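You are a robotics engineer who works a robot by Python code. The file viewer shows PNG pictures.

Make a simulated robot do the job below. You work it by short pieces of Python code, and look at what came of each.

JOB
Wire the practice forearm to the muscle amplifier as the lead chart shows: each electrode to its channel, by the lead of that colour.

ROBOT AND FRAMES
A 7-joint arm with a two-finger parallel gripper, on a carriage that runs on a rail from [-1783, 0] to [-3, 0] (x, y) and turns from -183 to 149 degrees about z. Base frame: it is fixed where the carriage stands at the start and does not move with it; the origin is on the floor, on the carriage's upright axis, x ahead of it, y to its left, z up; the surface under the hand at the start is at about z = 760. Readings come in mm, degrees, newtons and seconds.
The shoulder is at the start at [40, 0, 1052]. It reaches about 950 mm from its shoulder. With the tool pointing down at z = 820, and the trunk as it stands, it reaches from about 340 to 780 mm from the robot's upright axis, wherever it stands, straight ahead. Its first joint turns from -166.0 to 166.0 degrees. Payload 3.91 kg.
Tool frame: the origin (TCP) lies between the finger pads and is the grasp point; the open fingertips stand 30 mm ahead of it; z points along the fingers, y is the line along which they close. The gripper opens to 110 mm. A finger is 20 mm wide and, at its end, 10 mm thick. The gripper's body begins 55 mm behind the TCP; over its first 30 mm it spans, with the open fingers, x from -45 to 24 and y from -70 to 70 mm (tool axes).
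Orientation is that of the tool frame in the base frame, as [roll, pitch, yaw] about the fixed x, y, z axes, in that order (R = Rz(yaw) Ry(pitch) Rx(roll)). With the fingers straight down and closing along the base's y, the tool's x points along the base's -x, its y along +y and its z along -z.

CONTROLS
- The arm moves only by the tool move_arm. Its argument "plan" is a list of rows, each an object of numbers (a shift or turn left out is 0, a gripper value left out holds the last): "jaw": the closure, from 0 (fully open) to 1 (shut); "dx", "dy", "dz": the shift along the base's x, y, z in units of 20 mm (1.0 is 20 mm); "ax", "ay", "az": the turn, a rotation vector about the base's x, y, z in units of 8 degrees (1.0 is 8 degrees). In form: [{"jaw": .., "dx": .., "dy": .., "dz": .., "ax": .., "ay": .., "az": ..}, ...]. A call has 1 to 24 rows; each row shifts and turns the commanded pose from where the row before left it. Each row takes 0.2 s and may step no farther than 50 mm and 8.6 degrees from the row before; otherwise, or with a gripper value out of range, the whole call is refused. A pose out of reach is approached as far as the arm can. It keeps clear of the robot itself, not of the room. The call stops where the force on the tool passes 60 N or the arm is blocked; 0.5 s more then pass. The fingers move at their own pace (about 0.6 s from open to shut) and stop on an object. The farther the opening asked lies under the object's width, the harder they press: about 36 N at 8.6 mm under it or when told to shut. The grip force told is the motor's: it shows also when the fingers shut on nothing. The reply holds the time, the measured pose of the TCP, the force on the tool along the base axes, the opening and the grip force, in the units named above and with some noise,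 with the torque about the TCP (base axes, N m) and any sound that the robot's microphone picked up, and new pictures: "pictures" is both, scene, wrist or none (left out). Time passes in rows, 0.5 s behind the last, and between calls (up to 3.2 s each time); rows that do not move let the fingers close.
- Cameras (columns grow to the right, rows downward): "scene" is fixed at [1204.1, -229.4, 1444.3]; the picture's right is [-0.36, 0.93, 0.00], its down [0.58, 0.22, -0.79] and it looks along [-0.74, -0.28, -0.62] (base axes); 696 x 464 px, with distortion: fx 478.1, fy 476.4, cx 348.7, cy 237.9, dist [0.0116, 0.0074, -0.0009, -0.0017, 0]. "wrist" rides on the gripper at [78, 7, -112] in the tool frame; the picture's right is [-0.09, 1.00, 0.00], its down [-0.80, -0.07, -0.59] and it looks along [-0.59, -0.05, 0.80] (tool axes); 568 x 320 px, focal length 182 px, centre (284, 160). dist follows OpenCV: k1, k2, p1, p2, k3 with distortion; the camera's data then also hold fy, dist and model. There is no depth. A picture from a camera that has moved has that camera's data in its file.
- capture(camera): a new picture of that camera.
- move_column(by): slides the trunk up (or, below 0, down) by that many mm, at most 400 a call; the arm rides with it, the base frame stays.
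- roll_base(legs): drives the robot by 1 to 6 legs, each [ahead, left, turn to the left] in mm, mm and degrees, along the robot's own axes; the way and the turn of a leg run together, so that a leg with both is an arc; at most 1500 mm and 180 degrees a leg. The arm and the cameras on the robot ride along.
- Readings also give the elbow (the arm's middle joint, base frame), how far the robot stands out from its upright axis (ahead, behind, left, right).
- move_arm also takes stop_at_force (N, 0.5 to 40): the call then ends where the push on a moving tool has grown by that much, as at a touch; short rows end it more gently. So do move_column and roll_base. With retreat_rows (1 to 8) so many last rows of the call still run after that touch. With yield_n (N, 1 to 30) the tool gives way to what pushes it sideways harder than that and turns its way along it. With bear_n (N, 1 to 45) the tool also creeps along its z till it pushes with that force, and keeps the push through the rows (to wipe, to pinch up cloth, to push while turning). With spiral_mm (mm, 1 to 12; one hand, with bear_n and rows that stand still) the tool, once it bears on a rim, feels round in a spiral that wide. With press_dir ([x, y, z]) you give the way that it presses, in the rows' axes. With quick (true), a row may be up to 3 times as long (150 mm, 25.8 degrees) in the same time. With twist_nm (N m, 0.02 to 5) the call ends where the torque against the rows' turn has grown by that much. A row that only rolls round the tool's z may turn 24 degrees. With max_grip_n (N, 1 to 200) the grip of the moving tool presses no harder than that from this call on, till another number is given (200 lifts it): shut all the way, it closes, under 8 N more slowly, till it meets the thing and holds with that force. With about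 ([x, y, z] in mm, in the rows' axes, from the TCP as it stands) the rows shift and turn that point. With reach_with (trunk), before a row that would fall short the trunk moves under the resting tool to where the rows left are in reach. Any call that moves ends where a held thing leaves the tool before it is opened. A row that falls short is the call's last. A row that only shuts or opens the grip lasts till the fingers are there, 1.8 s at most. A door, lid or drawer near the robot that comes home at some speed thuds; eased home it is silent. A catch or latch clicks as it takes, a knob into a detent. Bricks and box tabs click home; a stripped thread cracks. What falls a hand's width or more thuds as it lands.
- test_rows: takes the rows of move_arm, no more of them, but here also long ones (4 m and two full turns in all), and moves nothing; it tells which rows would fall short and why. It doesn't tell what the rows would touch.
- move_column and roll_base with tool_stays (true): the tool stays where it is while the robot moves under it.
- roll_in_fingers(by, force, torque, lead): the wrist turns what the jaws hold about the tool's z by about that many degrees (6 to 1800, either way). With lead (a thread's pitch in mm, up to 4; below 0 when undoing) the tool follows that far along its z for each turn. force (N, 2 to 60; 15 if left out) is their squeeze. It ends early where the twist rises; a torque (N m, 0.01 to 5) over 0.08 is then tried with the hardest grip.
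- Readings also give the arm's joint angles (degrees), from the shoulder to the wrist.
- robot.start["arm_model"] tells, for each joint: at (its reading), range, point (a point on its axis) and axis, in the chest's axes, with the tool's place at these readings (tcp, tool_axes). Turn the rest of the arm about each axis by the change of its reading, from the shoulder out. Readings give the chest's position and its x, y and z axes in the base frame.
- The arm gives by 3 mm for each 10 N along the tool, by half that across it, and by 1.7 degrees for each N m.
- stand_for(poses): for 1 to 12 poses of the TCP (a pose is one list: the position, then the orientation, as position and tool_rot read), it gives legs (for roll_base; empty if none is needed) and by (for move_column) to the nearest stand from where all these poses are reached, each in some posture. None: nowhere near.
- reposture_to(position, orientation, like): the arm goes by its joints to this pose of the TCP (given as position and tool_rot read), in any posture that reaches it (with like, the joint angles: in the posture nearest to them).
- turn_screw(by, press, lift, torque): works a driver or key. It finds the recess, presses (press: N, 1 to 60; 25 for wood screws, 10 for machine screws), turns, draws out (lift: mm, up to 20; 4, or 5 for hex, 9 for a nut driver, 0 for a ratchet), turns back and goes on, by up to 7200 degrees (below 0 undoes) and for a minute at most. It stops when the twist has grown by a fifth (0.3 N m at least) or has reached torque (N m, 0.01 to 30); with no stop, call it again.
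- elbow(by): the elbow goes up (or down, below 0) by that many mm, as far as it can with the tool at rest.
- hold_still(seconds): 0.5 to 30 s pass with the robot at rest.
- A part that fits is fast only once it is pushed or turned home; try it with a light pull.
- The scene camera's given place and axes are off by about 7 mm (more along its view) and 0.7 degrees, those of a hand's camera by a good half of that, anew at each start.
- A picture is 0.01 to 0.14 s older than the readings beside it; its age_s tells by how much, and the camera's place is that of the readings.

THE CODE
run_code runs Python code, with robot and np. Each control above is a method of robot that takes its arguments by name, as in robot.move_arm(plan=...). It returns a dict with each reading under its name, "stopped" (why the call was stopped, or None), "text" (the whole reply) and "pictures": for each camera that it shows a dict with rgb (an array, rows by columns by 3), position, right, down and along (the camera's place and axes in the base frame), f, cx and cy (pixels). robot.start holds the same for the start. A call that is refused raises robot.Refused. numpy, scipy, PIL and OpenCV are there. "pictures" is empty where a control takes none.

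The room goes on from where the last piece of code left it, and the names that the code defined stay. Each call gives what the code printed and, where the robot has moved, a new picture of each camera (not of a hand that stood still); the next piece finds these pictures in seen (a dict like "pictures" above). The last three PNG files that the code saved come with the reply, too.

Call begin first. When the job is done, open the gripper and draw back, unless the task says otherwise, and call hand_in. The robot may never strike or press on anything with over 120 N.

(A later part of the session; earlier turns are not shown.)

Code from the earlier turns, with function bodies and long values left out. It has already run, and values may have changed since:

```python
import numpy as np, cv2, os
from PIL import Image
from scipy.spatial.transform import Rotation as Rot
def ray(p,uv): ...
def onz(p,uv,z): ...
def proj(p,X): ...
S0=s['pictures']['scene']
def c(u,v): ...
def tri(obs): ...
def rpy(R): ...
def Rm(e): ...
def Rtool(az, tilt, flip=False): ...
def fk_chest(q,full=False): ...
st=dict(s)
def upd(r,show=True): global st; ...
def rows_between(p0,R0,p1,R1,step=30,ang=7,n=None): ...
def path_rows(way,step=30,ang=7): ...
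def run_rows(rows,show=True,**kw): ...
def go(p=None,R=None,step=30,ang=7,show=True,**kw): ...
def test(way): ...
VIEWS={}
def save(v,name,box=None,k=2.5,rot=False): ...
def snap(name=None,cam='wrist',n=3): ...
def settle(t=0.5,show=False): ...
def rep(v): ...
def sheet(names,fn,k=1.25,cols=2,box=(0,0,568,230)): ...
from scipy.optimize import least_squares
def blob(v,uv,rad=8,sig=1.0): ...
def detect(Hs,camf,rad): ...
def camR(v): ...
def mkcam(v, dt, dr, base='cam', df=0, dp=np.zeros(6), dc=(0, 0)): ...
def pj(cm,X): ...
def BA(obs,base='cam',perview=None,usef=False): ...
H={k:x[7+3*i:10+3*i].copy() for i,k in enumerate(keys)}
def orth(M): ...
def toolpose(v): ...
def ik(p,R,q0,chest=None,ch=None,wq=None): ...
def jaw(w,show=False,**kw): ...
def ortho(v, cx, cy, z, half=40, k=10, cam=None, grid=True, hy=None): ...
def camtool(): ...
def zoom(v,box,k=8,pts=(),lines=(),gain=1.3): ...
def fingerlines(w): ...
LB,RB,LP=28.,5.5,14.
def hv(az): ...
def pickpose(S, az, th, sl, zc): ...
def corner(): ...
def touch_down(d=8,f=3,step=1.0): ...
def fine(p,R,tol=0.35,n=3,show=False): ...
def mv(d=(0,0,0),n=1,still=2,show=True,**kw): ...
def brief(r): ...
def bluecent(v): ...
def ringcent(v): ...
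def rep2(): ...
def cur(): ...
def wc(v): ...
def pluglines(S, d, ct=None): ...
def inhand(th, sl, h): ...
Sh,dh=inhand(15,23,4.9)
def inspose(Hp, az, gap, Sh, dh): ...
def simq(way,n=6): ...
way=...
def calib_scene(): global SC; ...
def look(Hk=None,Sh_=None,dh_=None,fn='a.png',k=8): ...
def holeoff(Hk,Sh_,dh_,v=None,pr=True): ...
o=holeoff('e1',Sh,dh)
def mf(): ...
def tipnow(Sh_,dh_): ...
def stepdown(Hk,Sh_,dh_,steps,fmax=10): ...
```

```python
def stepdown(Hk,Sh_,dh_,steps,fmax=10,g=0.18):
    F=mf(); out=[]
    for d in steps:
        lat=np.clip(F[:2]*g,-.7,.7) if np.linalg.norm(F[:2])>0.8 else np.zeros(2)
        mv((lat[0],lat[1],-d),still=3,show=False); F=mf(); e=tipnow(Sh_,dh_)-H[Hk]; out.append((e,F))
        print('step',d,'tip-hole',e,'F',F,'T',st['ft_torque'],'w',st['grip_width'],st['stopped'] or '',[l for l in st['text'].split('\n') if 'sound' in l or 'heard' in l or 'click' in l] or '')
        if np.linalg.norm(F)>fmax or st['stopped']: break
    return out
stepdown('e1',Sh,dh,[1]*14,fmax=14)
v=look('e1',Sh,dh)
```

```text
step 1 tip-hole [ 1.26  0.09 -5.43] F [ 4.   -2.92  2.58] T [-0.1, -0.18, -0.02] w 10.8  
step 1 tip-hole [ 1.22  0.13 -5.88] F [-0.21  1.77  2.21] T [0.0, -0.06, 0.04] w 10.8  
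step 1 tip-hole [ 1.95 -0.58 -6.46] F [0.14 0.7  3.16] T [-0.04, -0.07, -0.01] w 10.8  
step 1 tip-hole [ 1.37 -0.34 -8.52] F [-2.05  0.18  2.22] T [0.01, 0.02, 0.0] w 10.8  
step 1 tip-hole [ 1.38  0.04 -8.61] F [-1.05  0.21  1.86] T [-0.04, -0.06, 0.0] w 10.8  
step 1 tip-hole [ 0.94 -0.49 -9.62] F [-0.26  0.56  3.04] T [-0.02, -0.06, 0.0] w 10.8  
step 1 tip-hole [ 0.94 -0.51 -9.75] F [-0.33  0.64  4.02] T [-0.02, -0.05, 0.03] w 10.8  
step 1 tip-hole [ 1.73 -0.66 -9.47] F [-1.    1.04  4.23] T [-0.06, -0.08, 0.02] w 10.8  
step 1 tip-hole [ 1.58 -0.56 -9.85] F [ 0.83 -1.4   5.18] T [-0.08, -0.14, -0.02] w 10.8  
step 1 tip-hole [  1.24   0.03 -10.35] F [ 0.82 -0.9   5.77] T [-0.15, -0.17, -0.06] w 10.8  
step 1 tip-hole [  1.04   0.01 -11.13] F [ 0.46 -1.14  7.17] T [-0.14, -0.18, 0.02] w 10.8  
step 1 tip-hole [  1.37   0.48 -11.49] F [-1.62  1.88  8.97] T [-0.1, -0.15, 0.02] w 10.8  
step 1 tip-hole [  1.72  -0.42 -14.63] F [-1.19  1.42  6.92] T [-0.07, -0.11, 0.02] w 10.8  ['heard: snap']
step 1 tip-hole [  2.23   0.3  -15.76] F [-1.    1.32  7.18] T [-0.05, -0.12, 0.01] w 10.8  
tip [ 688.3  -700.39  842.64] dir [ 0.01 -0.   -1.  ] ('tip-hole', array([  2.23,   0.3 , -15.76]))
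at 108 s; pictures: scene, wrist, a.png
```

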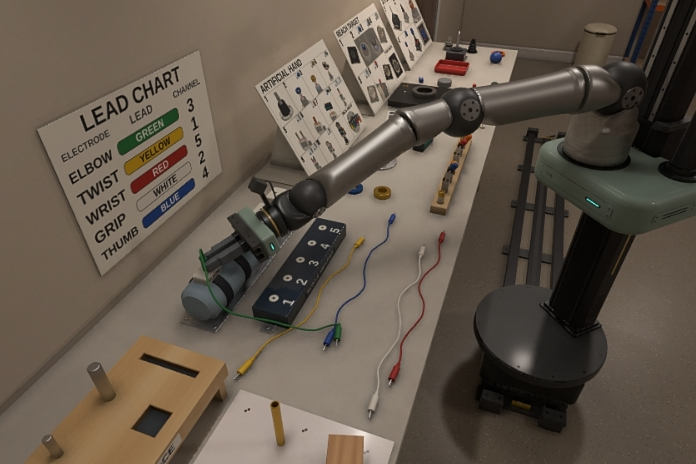

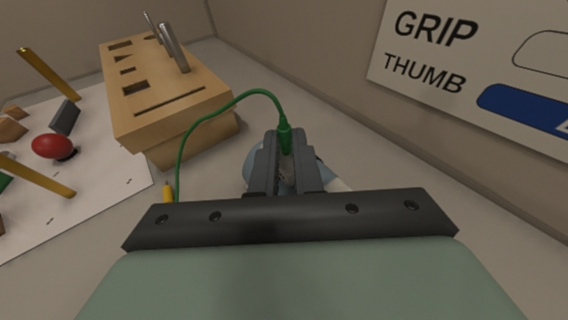

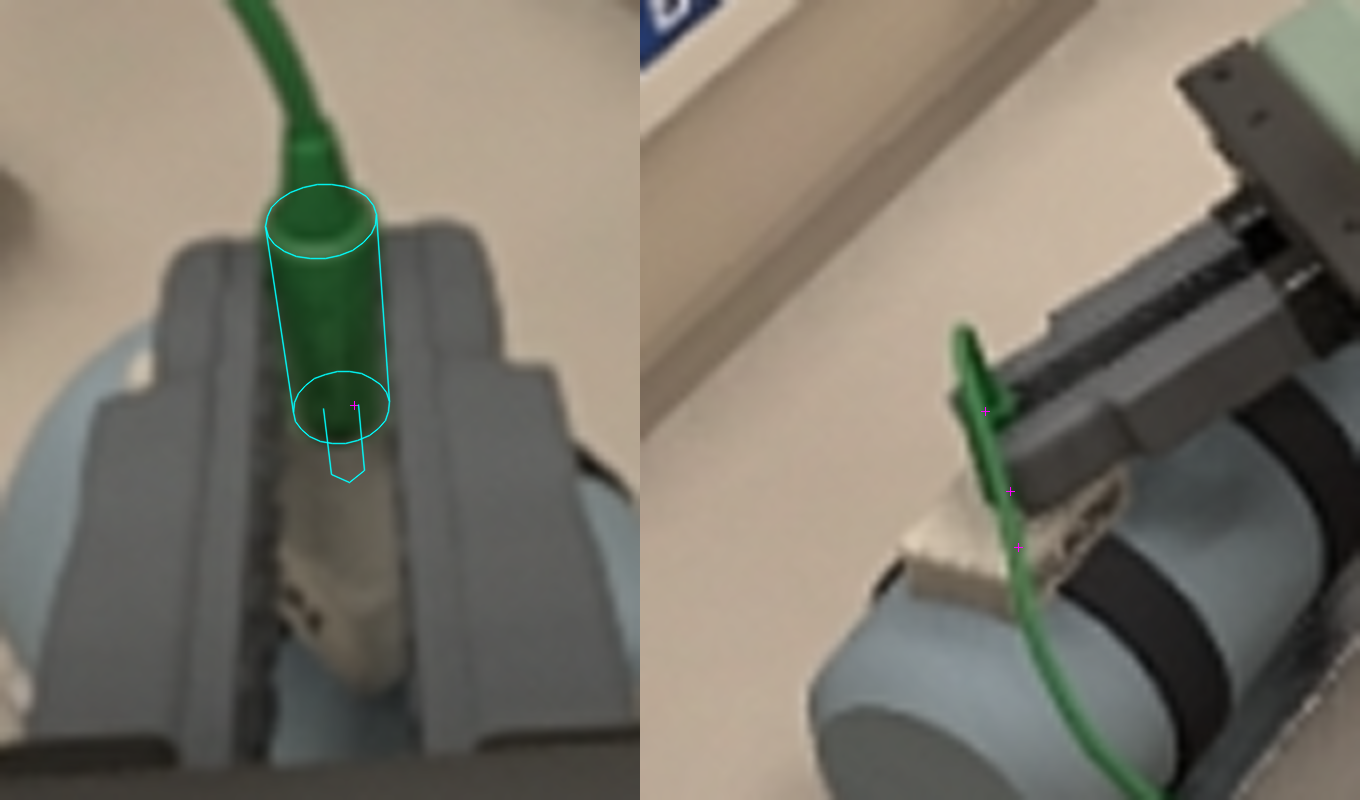

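```python
stepdown('e1',Sh,dh,[1,1,1],fmax=11)
def unload_pull(Hk,Sh_,dh_,target=-2.0):
    F=mf()
    for i in range(14):
        d=1.2 if F[2]>4 else 0.6
        lat=np.clip(F[:2]*0.12,-.4,.4) if np.linalg.norm(F[:2])>1 else np.zeros(2)
        mv((lat[0],lat[1],d),still=3,show=False); F=mf()
        print('up',d,'tip-hole',tipnow(Sh_,dh_)-H[Hk],'F',F,[l for l in st['text'].split('\n') if 'heard' in l] or '')
        if F[2]<target: break
unload_pull('e1',Sh,dh)
```

```text
step 1 tip-hole [  2.36   0.5  -15.7 ] F [1.08 1.47 7.28] T [-0.11, -0.12, 0.03] w 10.8  
step 1 tip-hole [  2.26  -0.21 -16.12] F [-0.28  0.39  9.76] T [-0.15, -0.2, 0.0] w 10.8  
step 1 tip-hole [  2.27  -0.17 -16.12] F [-0.3   0.06 10.21] T [-0.16, -0.23, -0.01] w 10.8  
up 1.2 tip-hole [  2.36  -0.19 -15.66] F [ 0.16 -0.95  8.39] 
up 1.2 tip-hole [  1.8   -0.62 -15.9 ] F [ 0.88 -2.02  5.6 ] 
up 1.2 tip-hole [  1.85  -0.6  -15.77] F [ 1.23 -2.45  3.9 ] 
up 0.6 tip-hole [  1.88  -0.59 -15.78] F [ 1.   -2.69  3.97] 
up 0.6 tip-hole [  1.41  -0.41 -15.43] F [ 1.66 -3.14  2.29] 
up 0.6 tip-hole [  1.4   -0.61 -16.25] F [-0.68  0.04  3.38] 
up 0.6 tip-hole [  1.57  -0.43 -16.13] F [-0.03 -0.26  1.37] 
up 0.6 tip-hole [  1.76  -0.51 -15.38] F [ 2.59 -1.31 -1.87] 
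up 0.6 tip-hole [  1.41  -0.66 -15.91] F [ 0.55 -0.19 -1.57] 
up 0.6 tip-hole [  1.52   0.82 -15.62] F [-1.12  2.04 -3.83]
at 120 s; pictures: scene, wrist
```

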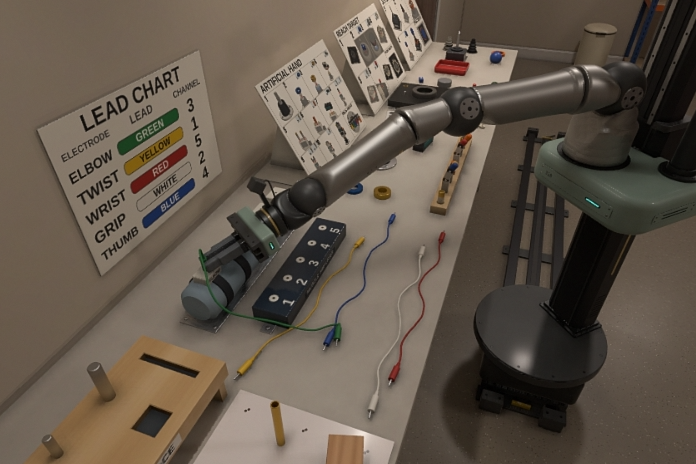

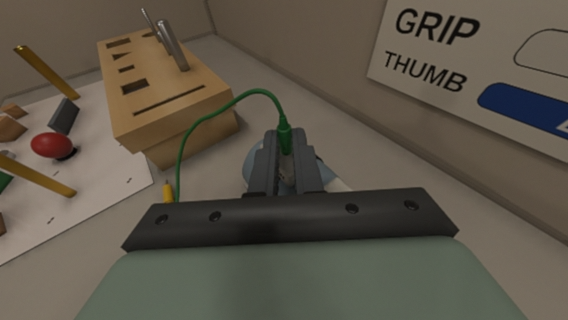

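```python
stepdown('e1',Sh,dh,[1]*5,fmax=4,g=0.1)
def release(back=45,w=24,up=12):
    jaw(w); settle(0.5)
    p,R=cur(); d=-R[:,2]*back+np.array([0,0,up])
    mv(d*0.4,n=4,still=0,show=False,stop_at_force=6); 
    if st['stopped']: brief(st); return
    mv(d*0.6,n=3,still=2)
release()
v=snap('last',n=4); sc=snap('lasts',cam='scene',n=4)
Image.fromarray(np.hstack([zoom(v,(224,40,344,200),k=5),zoom(sc,(170,220,370,380),k=5)])).save('a.png')
```

```text
step 1 tip-hole [  1.68   0.42 -15.2 ] F [-0.06  0.33 -4.18] T [0.04, 0.06, 0.05] w 10.8  
t 124.4 pos [629.7, -659.8, 903.0] rot [179.5, -74.7, -34.8] F [-1.1, -0.4, -0.2] T [-0.01, 0.02, -0.01] w 24.5 0.0 q [12.6, 71.9, 18.8, 56.8, 147.8, 20.7, 8.3] ['mean force: [-0.36, 0.35, -0.3]']
at 124 s; pictures: scene, wrist, a.png
```

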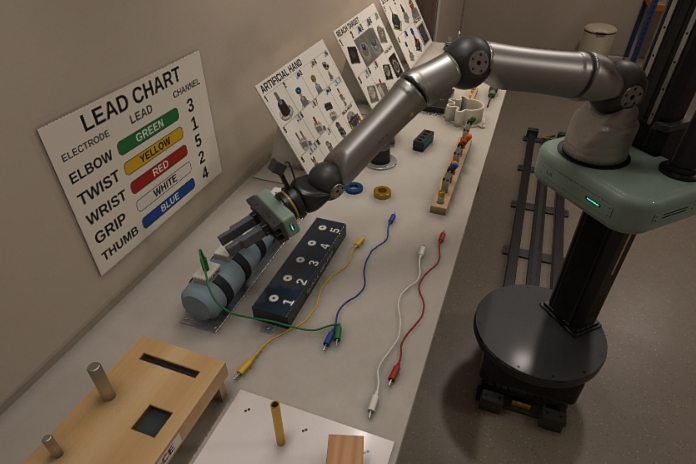

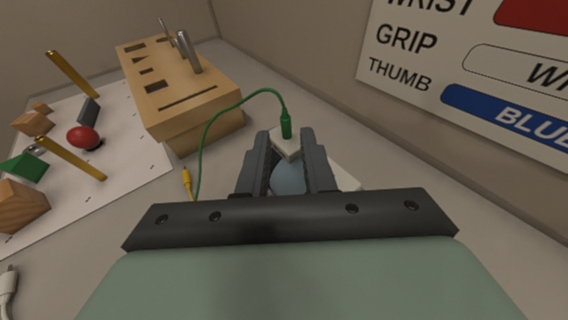

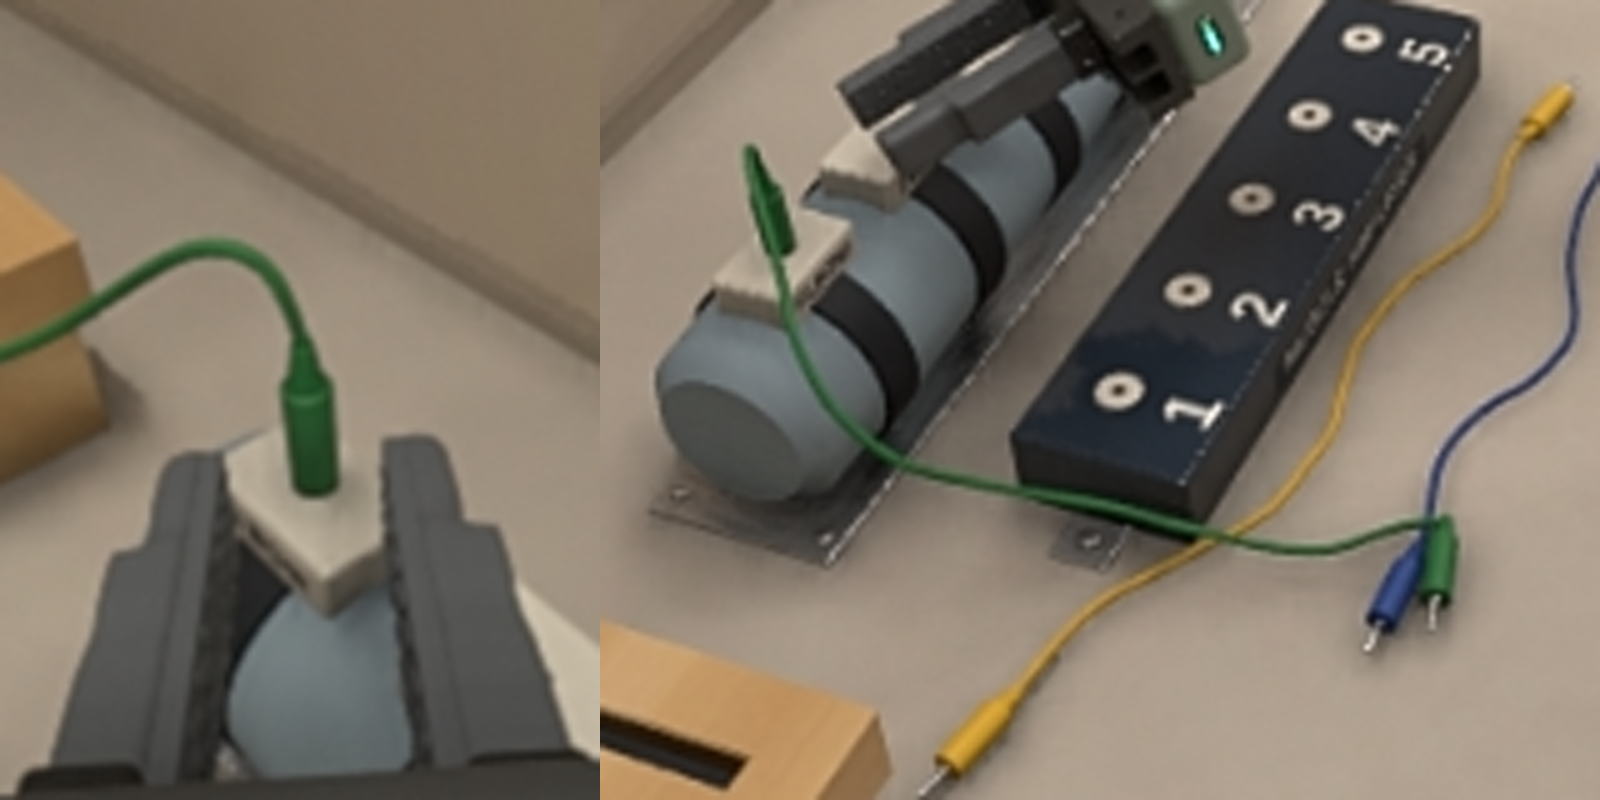

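```python
def seatpic(v,Hk,k=10,hw=22):
    cm=wc(v); u=pj(cm,H[Hk]+[0,0,14]).astype(int); box=(max(0,u[0]-hw),max(0,u[1]-hw),max(0,u[0]-hw)+2*hw,max(0,u[1]-hw)+2*hw)
    return np.hstack([zoom(v,box,k=k,gain=1.7),zoom(v,box,k=k,gain=1.7,lines=pluglines(H[Hk],(0,0,-1),cm)[:4])])
Image.fromarray(seatpic(VIEWS['last'],'e1',14)).save('a.png')
way=[((560,-560,960),Rtool(-15,60)),((520,-450,960),Rtool(0,0)),((520,-450,940),Rtool(90,0)),((600,-440,900),Rtool(0,15,True)),((640,-445,840),Rtool(10,25,True))]
print(test(way)['text']); simq(way)
run_rows(path_rows(way,step=30,ang=8)); settle()
v=snap('last',n=4)
Image.fromarray(ortho(v,680,-450,765,half=50,k=9)).save('o.png')
```

```text
every row is in reach
  q [26.01 52.93 29.08 82.58 81.5  17.56 58.4 ] 0.0
  q [-18.09  49.88 -24.45  67.17  20.13  66.95 128.  ] 0.0
  q [-7.76 49.06 -5.   68.18  4.24 62.93 46.96] 0.0
  q [  3.38  56.28  20.44  64.98  -9.97  48.93 -33.24] 0.0
  q [  6.87  67.06  28.49  58.49  -9.05  41.91 -48.18] 0.0
t 133.3 pos [642.3, -445.3, 839.3] rot [-179.4, 24.6, -169.8] F [0.6, -0.3, -0.5] T [-0.02, -0.02, -0.04] w 24.5 0.1 q [6.9, 67.3, 29.2, 58.3, -10.9, 41.9, -47.1]
at 134 s; pictures: scene, wrist, a.png, o.png
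```

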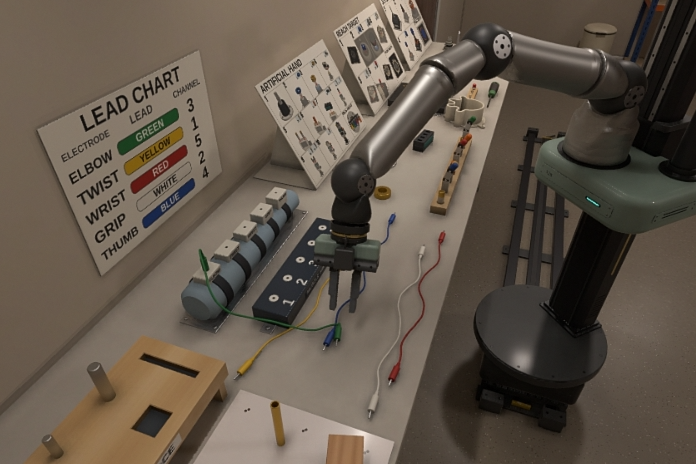

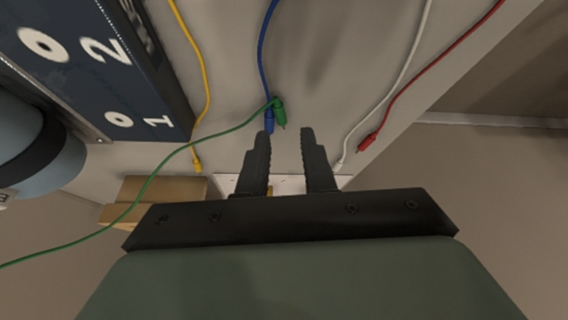

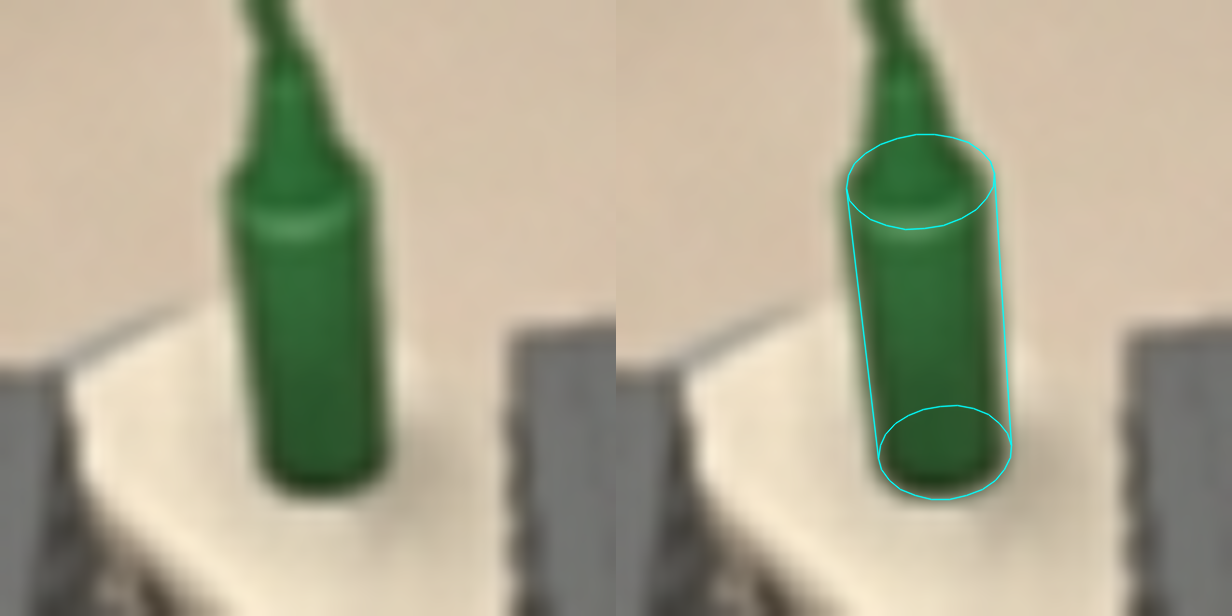

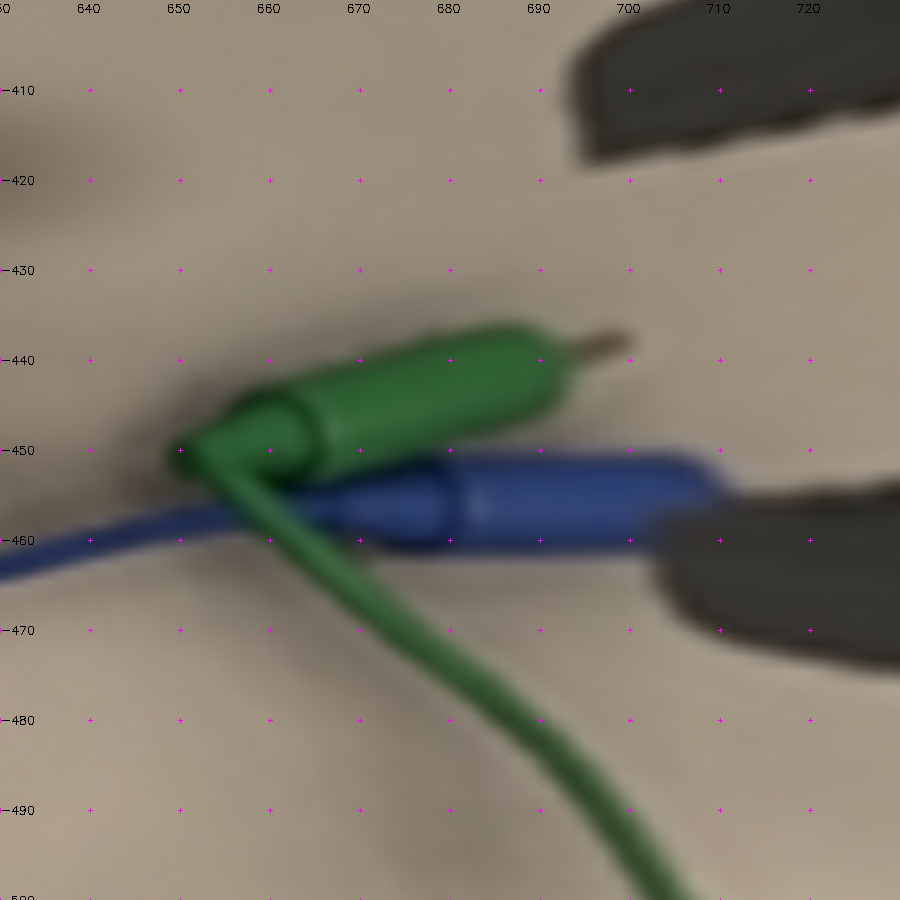

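```python
go((570,-460,860),Rtool(0,0,True)); settle()
v=snap('last',n=4)
Image.fromarray(ortho(v,600,-470,762,half=130,hy=100,k=4)).save('o.png')
```

```text
t 135.0 pos [571.4, -461.3, 861.2] rot [179.8, 0.1, 179.9] F [0.4, 0.1, -0.5] T [-0.02, -0.06, 0.0] w 24.5 0.0 q [-0.1, 63.8, 15.8, 53.8, -15.4, 64.2, -31.4]
at 135 s; pictures: scene, wrist, o.png
```

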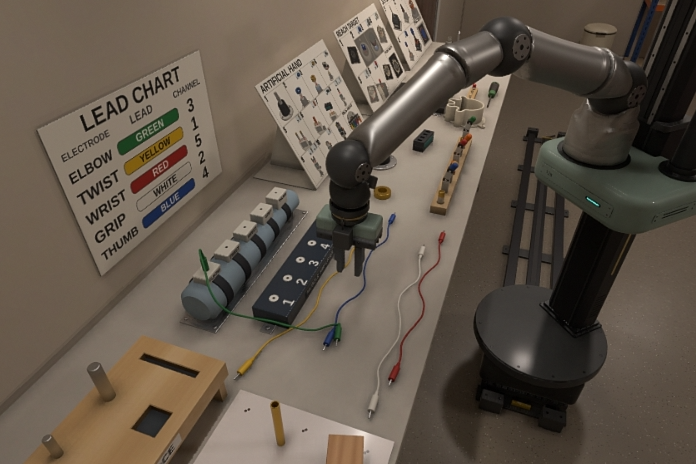

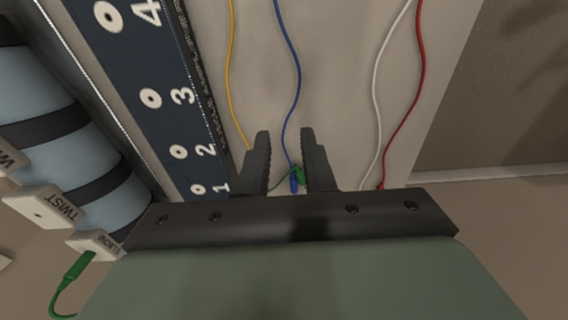

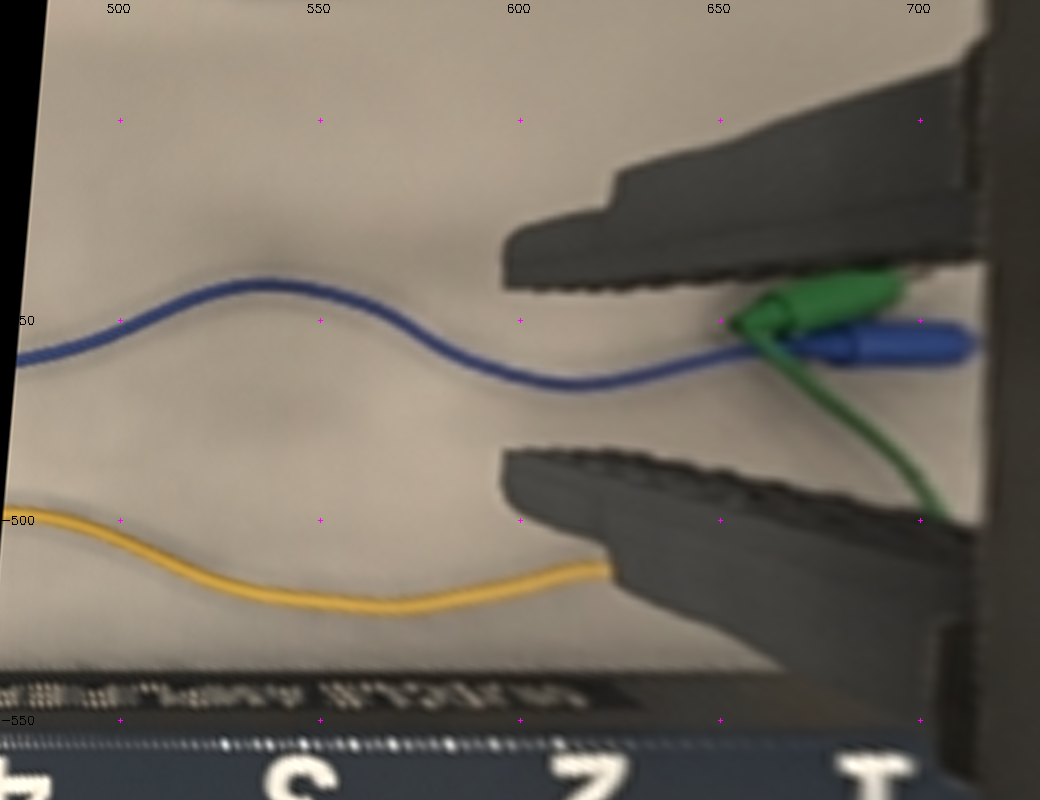

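```python
ZT=759.5
def descend_touch(back=0.5):
    # from a few mm above the table: creep down to the touch, then stand clear by `back`
    r=touch_down(12,2.5,0.75)
    for i in range(6):
        mv((0,0,-0.4),still=3,show=False); F=mf()
        if F[2]>1.2: break
    z=corner()[2]; print('touch: corner z',round(z,2),'F',F)
    up=max(F[2],0)*0.3+back
    mv((0,0,up),still=3,show=False); F=mf()
    if F[2]>1.0: mv((0,0,0.5),still=3,show=False); F=mf()
    print('clear: F',F,'corner',corner()); return z
R=Rtool(0,0,True); go((614,-466,ZT+30+20),R,show=False); fine(np.array([614,-466,ZT+30+5]),R,tol=0.8)
descend_touch(0.4)
jaw(0.6,True); settle(0.5,True)
mv((0,0,2),still=0,show=False)
mv((-40,-6,0),n=8); 
v=snap('last',n=3); Image.fromarray(ortho(v,630,-460,763,half=100,hy=60,k=5)).save('o.png')
```

```text
t 141.1 pos [613.7, -464.9, 791.2] rot [-179.9, 0.2, 179.9] F [-0.3, -0.2, 0.1] T [-0.03, 0.0, -0.04] w 24.5 0.0 q [-5.0, 79.8, 14.9, 31.5, -15.7, 69.5, -32.3] ["stopped in row 10: the force on the tool changed by as much as was asked; the commanded pose now lies on the row's line, as far along as the tool got"]
touch: corner z 759.9 F [0.41 0.11 1.88]
clear: F [ 0.43 -0.32  0.44] corner [ 602.7  -464.76  759.9 ]
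t 143.5 pos [613.7, -464.8, 791.1] rot [-180.0, 0.2, -179.7] F [0.1, -0.1, 0.7] T [-0.01, 0.0, 0.01] w 2.1 36.3 q [-4.9, 79.8, 15.0, 31.6, -15.8, 69.5, -32.8] ['mean force: [0.32, 0.31, 0.1]']
t 144.1 pos [613.7, -464.8, 791.2] rot [-180.0, 0.2, -179.7] F [-0.5, 0.8, 0.3] T [-0.02, -0.02, -0.03] w 2.1 35.5 q [-4.9, 79.8, 15.0, 31.6, -15.7, 69.5, -32.8] ['mean force: [-0.19, 0.53, 0.38]']
t 146.6 pos [574.6, -472.4, 791.3] rot [-180.0, 0.2, -179.7] F [0.4, 0.2, -0.8] T [-0.01, -0.02, 0.05] w 2.1 36.1 q [-0.7, 71.7, 14.6, 48.8, -15.9, 60.8, -32.8] ['mean force: [-0.37, 0.21, 0.19]']
at 147 s; pictures: scene, wrist, o.png
```

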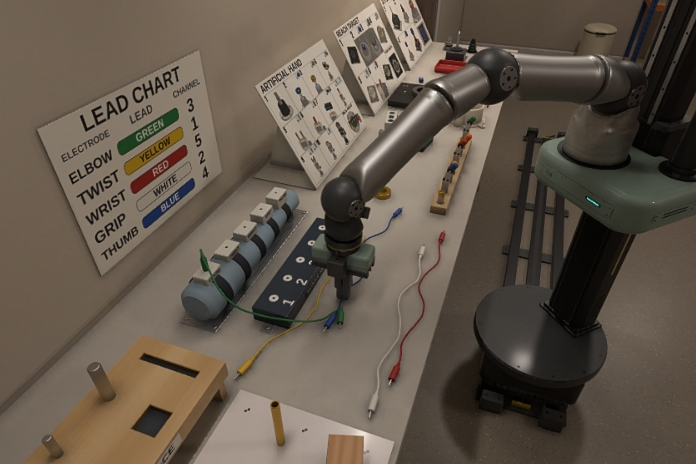

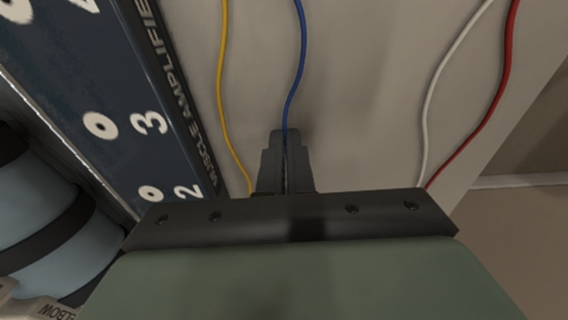

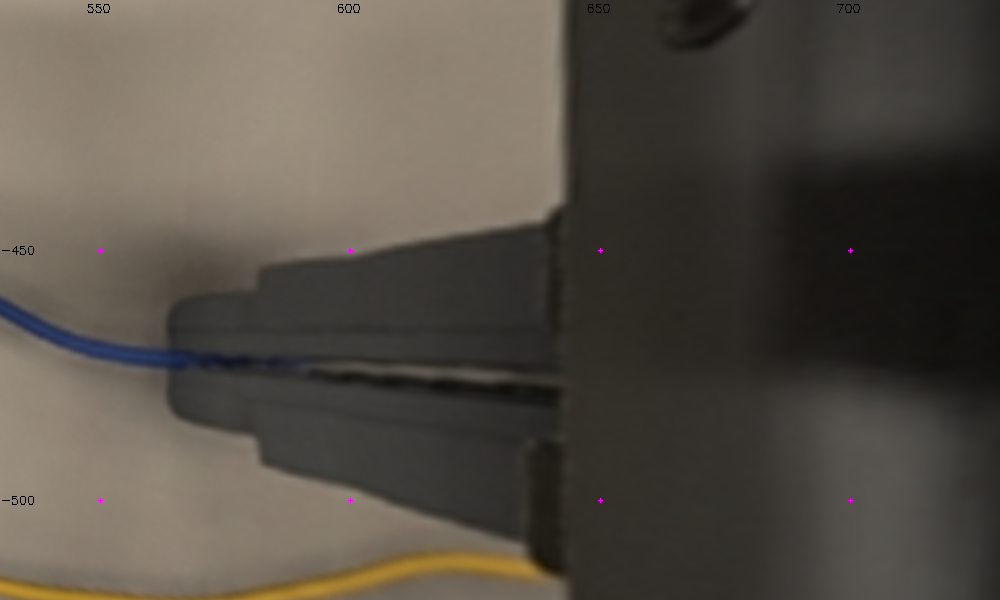

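```python
sc=snap('lasts',cam='scene',n=6)
Image.fromarray(zoom(sc,(280,270,390,360),k=11,gain=1.6)).save('a.png')
Image.fromarray(ortho(sc,500,-500,763,half=340,hy=230,k=2,cam=SC)).save('o.png')
```

```text
at 147 s; pictures: a.png, o.png
```

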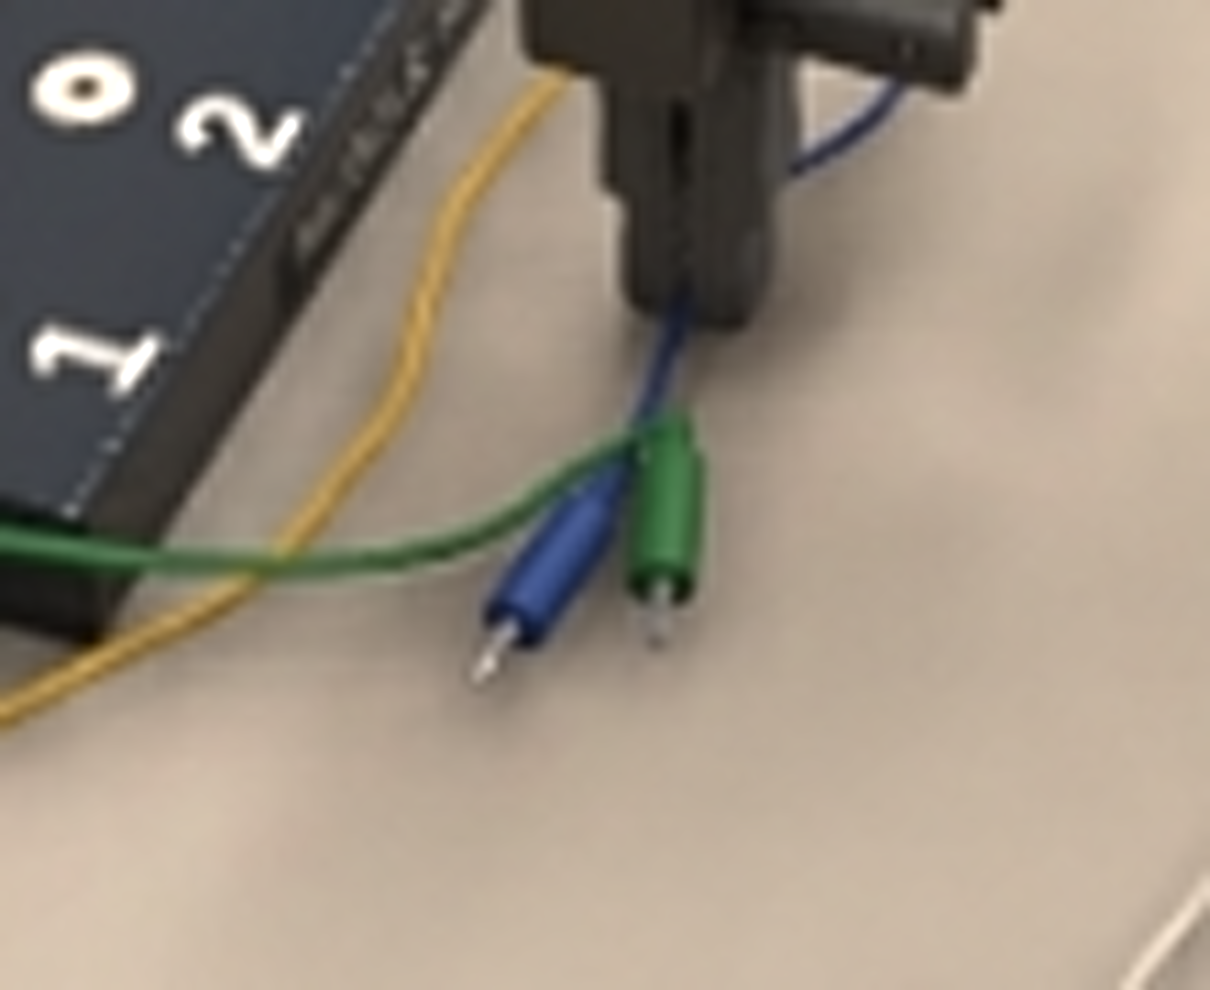

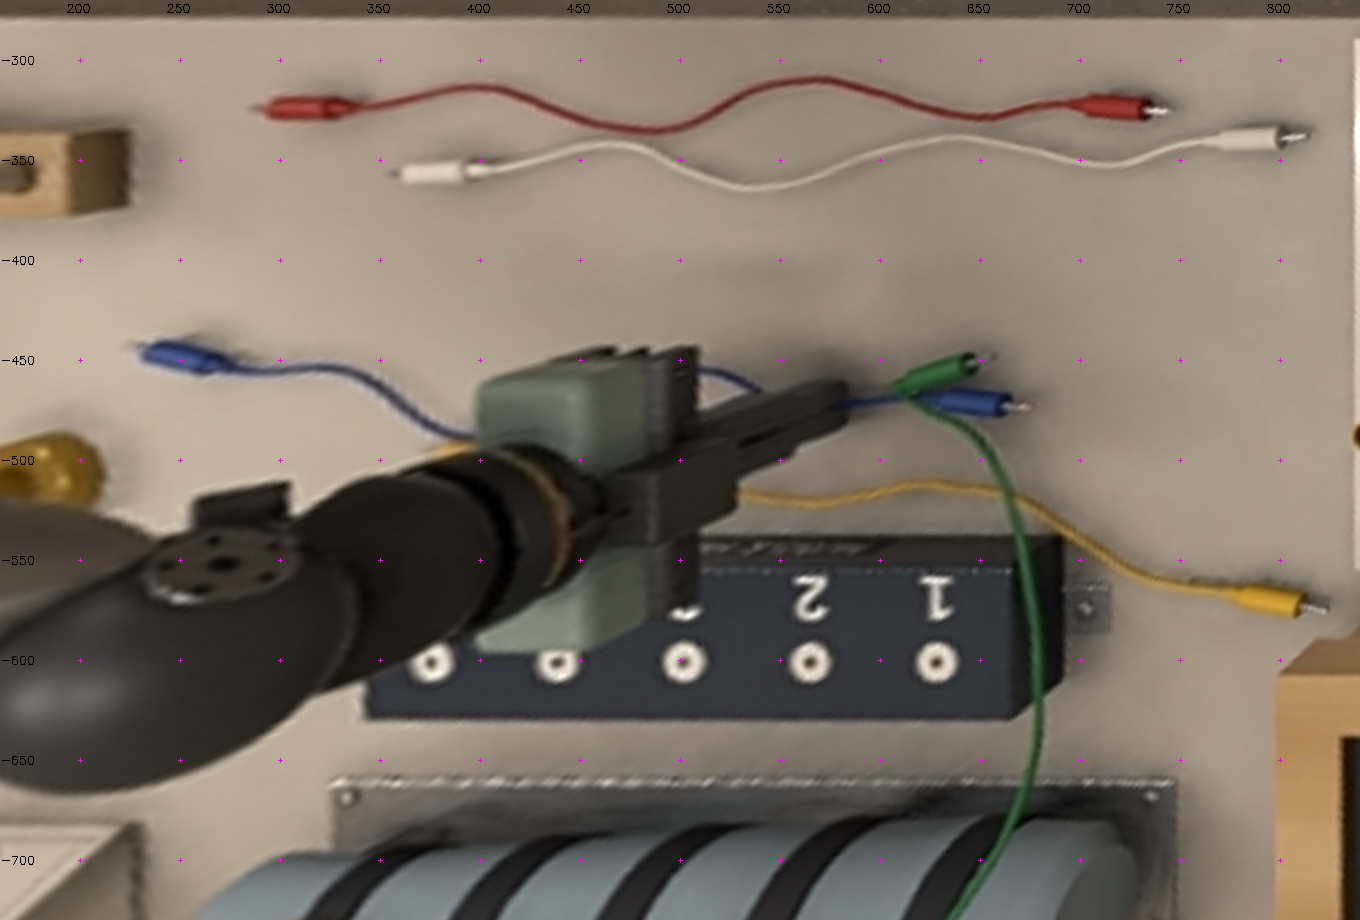

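```python
mv((14,-4,0),n=4,still=0,show=False); mv((12,-18,0),n=6)
sc=snap('lasts',cam='scene',n=6)
Image.fromarray(zoom(sc,(280,280,390,370),k=11,gain=1.6)).save('a.png')
```

```text
t 149.5 pos [599.9, -494.1, 792.7] rot [-180.0, 0.2, -179.7] F [0.7, 1.9, -0.1] T [0.02, 0.0, 0.02] w 2.1 35.9 q [-3.3, 82.5, 14.9, 25.3, -15.4, 72.8, -36.2] ['mean force: [-0.11, -0.04, 0.01]']
at 150 s; pictures: scene, wrist, a.png
```

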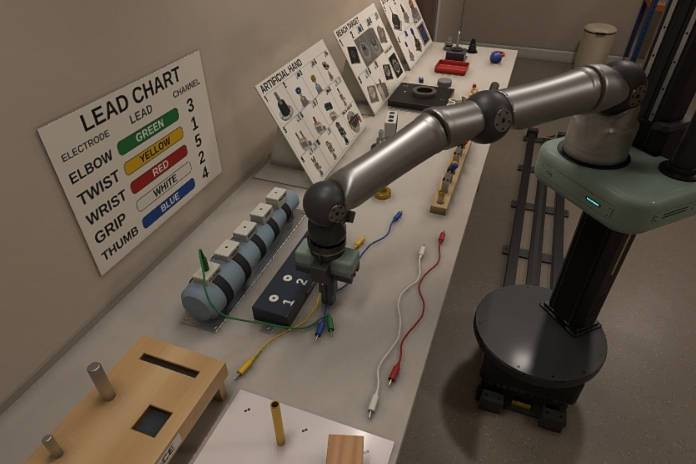

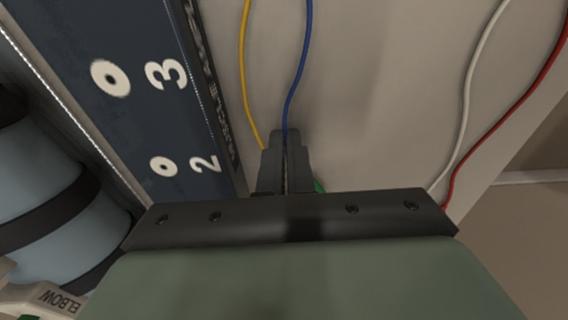

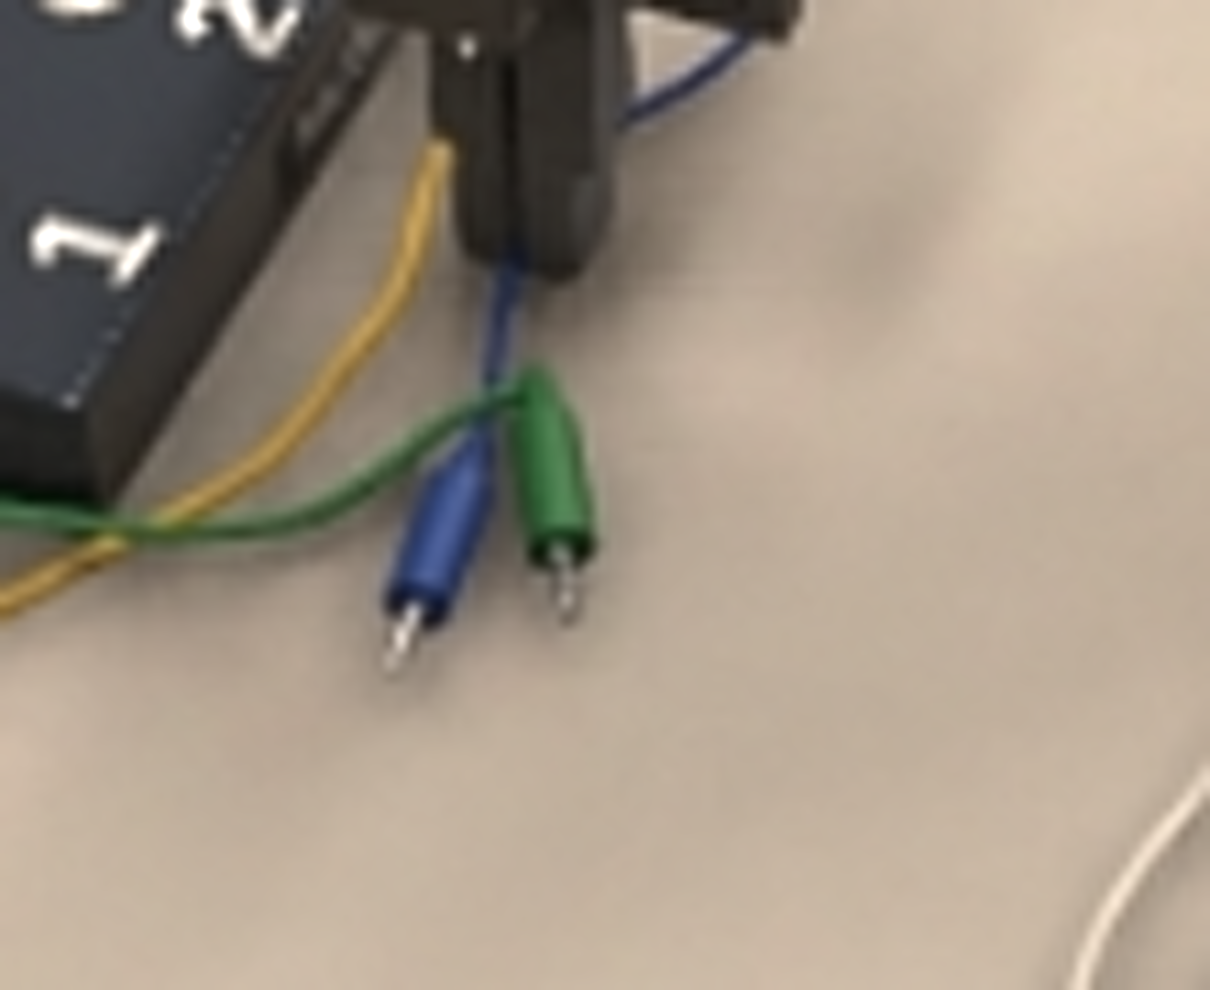

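```python
mv((0,0,-1.5),show=False); jaw(10); settle(); mv((0,0,40),n=4,show=False)
jaw(30)
go((640,-470,850),Rtool(20,20,True)); settle()
v=snap('last',n=4); Image.fromarray(ortho(v,660,-480,765,half=50,k=9)).save('o.png')
sc=snap('lasts',cam='scene',n=6)
Image.fromarray(zoom(sc,(280,280,390,370),k=9,gain=1.6)).save('a.png')
```

```text
t 154.6 pos [642.1, -470.3, 848.8] rot [-179.9, 19.6, -160.0] F [0.6, 0.7, -0.7] T [-0.03, 0.0, -0.01] w 29.9 0.0 q [3.4, 73.3, 27.0, 40.4, -9.9, 58.9, -58.3]
at 155 s; pictures: scene, wrist, o.png, a.png
```

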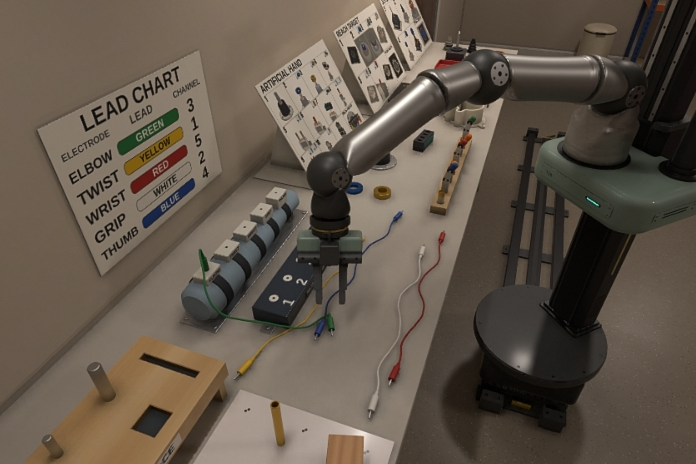

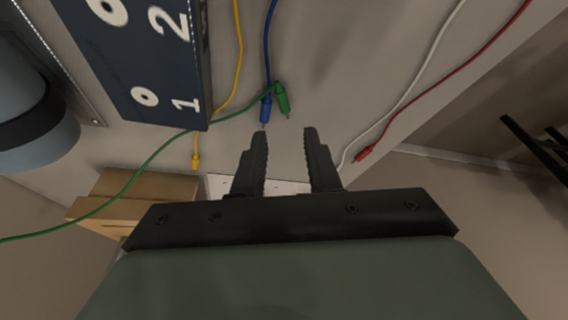

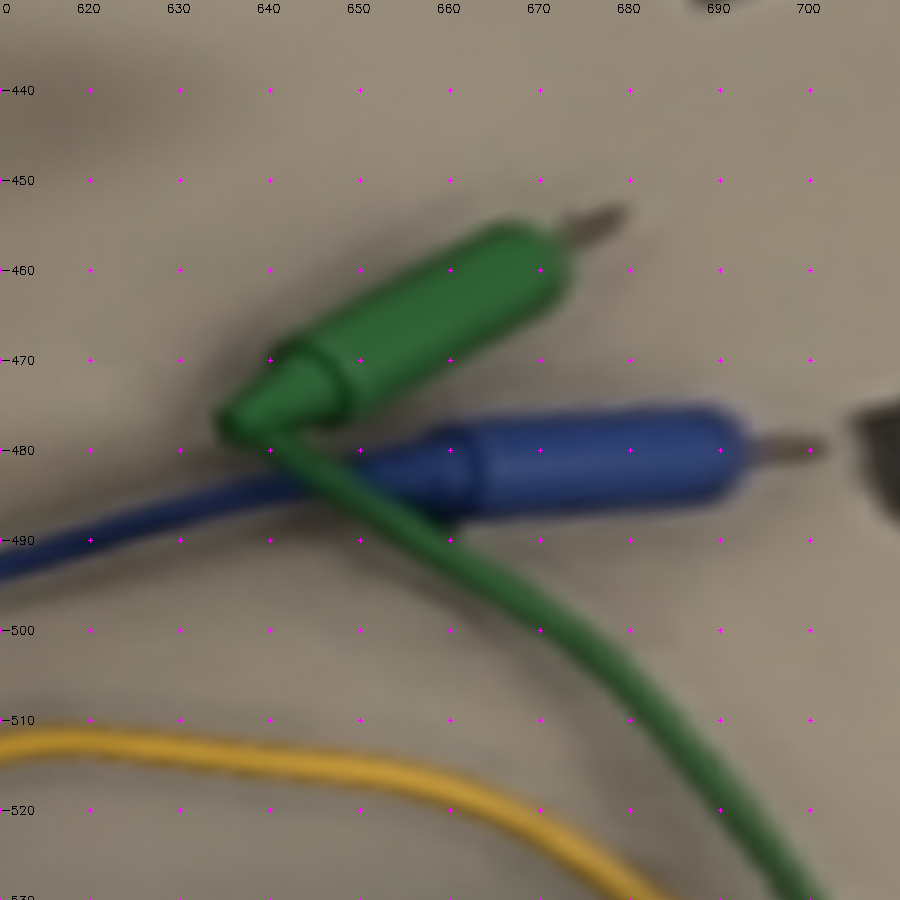

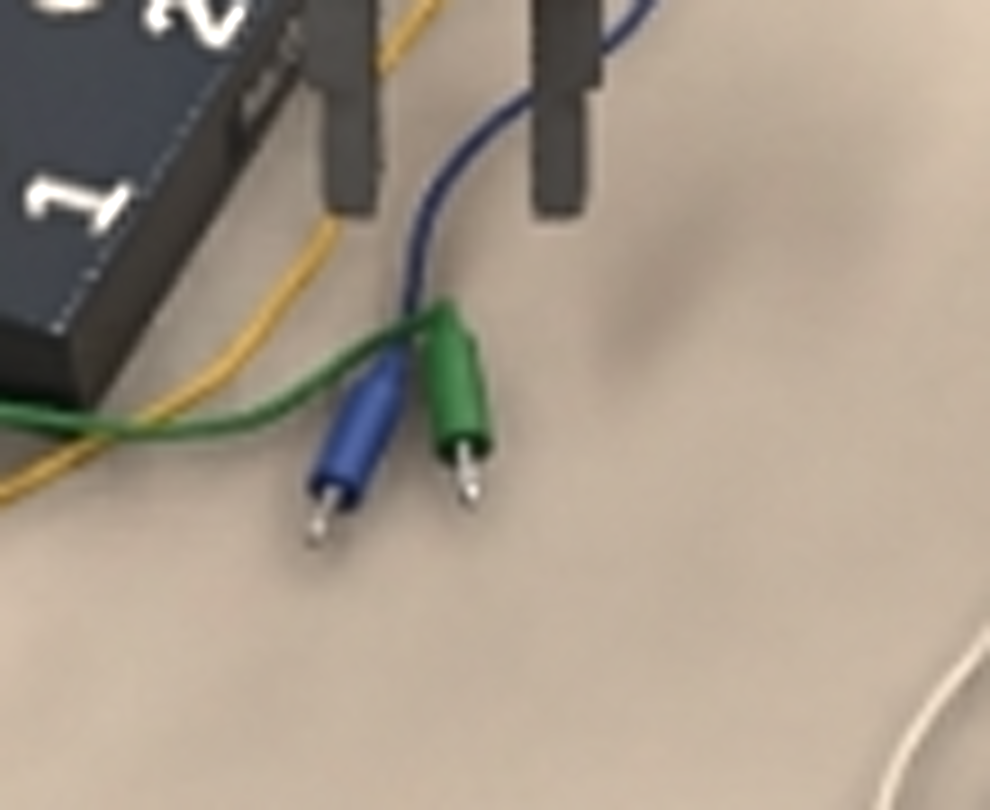

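```python
Sg=np.array([668.5,-459.7]); azg=27.5; nrm=hv(azg+90)
jaw(20)
p,R=pickpose(Sg+nrm[:2]*3,azg,25,-3,ZT+16); print(test([(p,R)])['text']); go(p,R); fine(p,R,tol=0.8)
v=snap('last',n=4); print(corner()); 
def orthof(v,cx,cy,z,half=40,k=10,foot=None):
    im=ortho(v,cx,cy,z,half=half,k=k)
    p,R=v['tcp'],v['R']; w=v['w']
    for sg in(1,-1):
        P=np.array([[10,sg*w/2,30],[10,sg*(w/2+10),30],[-10,sg*(w/2+10),30],[-10,sg*w/2,30]])@R.T+p
        cv2.polylines(im,[np.round(np.stack([(P[:,0]-cx+half)*k,(cy+half-P[:,1])*k],1)).astype(np.int32)],True,(0,255,255),1,cv2.LINE_AA)
    return im
Image.fromarray(orthof(v,668,-468,765)).save('o.png')
```

```text
every row is in reach
t 156.5 pos [666.0, -458.4, 807.1] rot [179.9, 25.1, -152.6] F [0.3, 0.0, 0.1] T [-0.01, 0.02, -0.02] w 19.9 0.1 q [1.9, 82.3, 31.4, 30.0, -8.2, 61.0, -69.0] 
[ 670.44 -455.89  775.54]
at 159 s; pictures: scene, wrist, o.png
```

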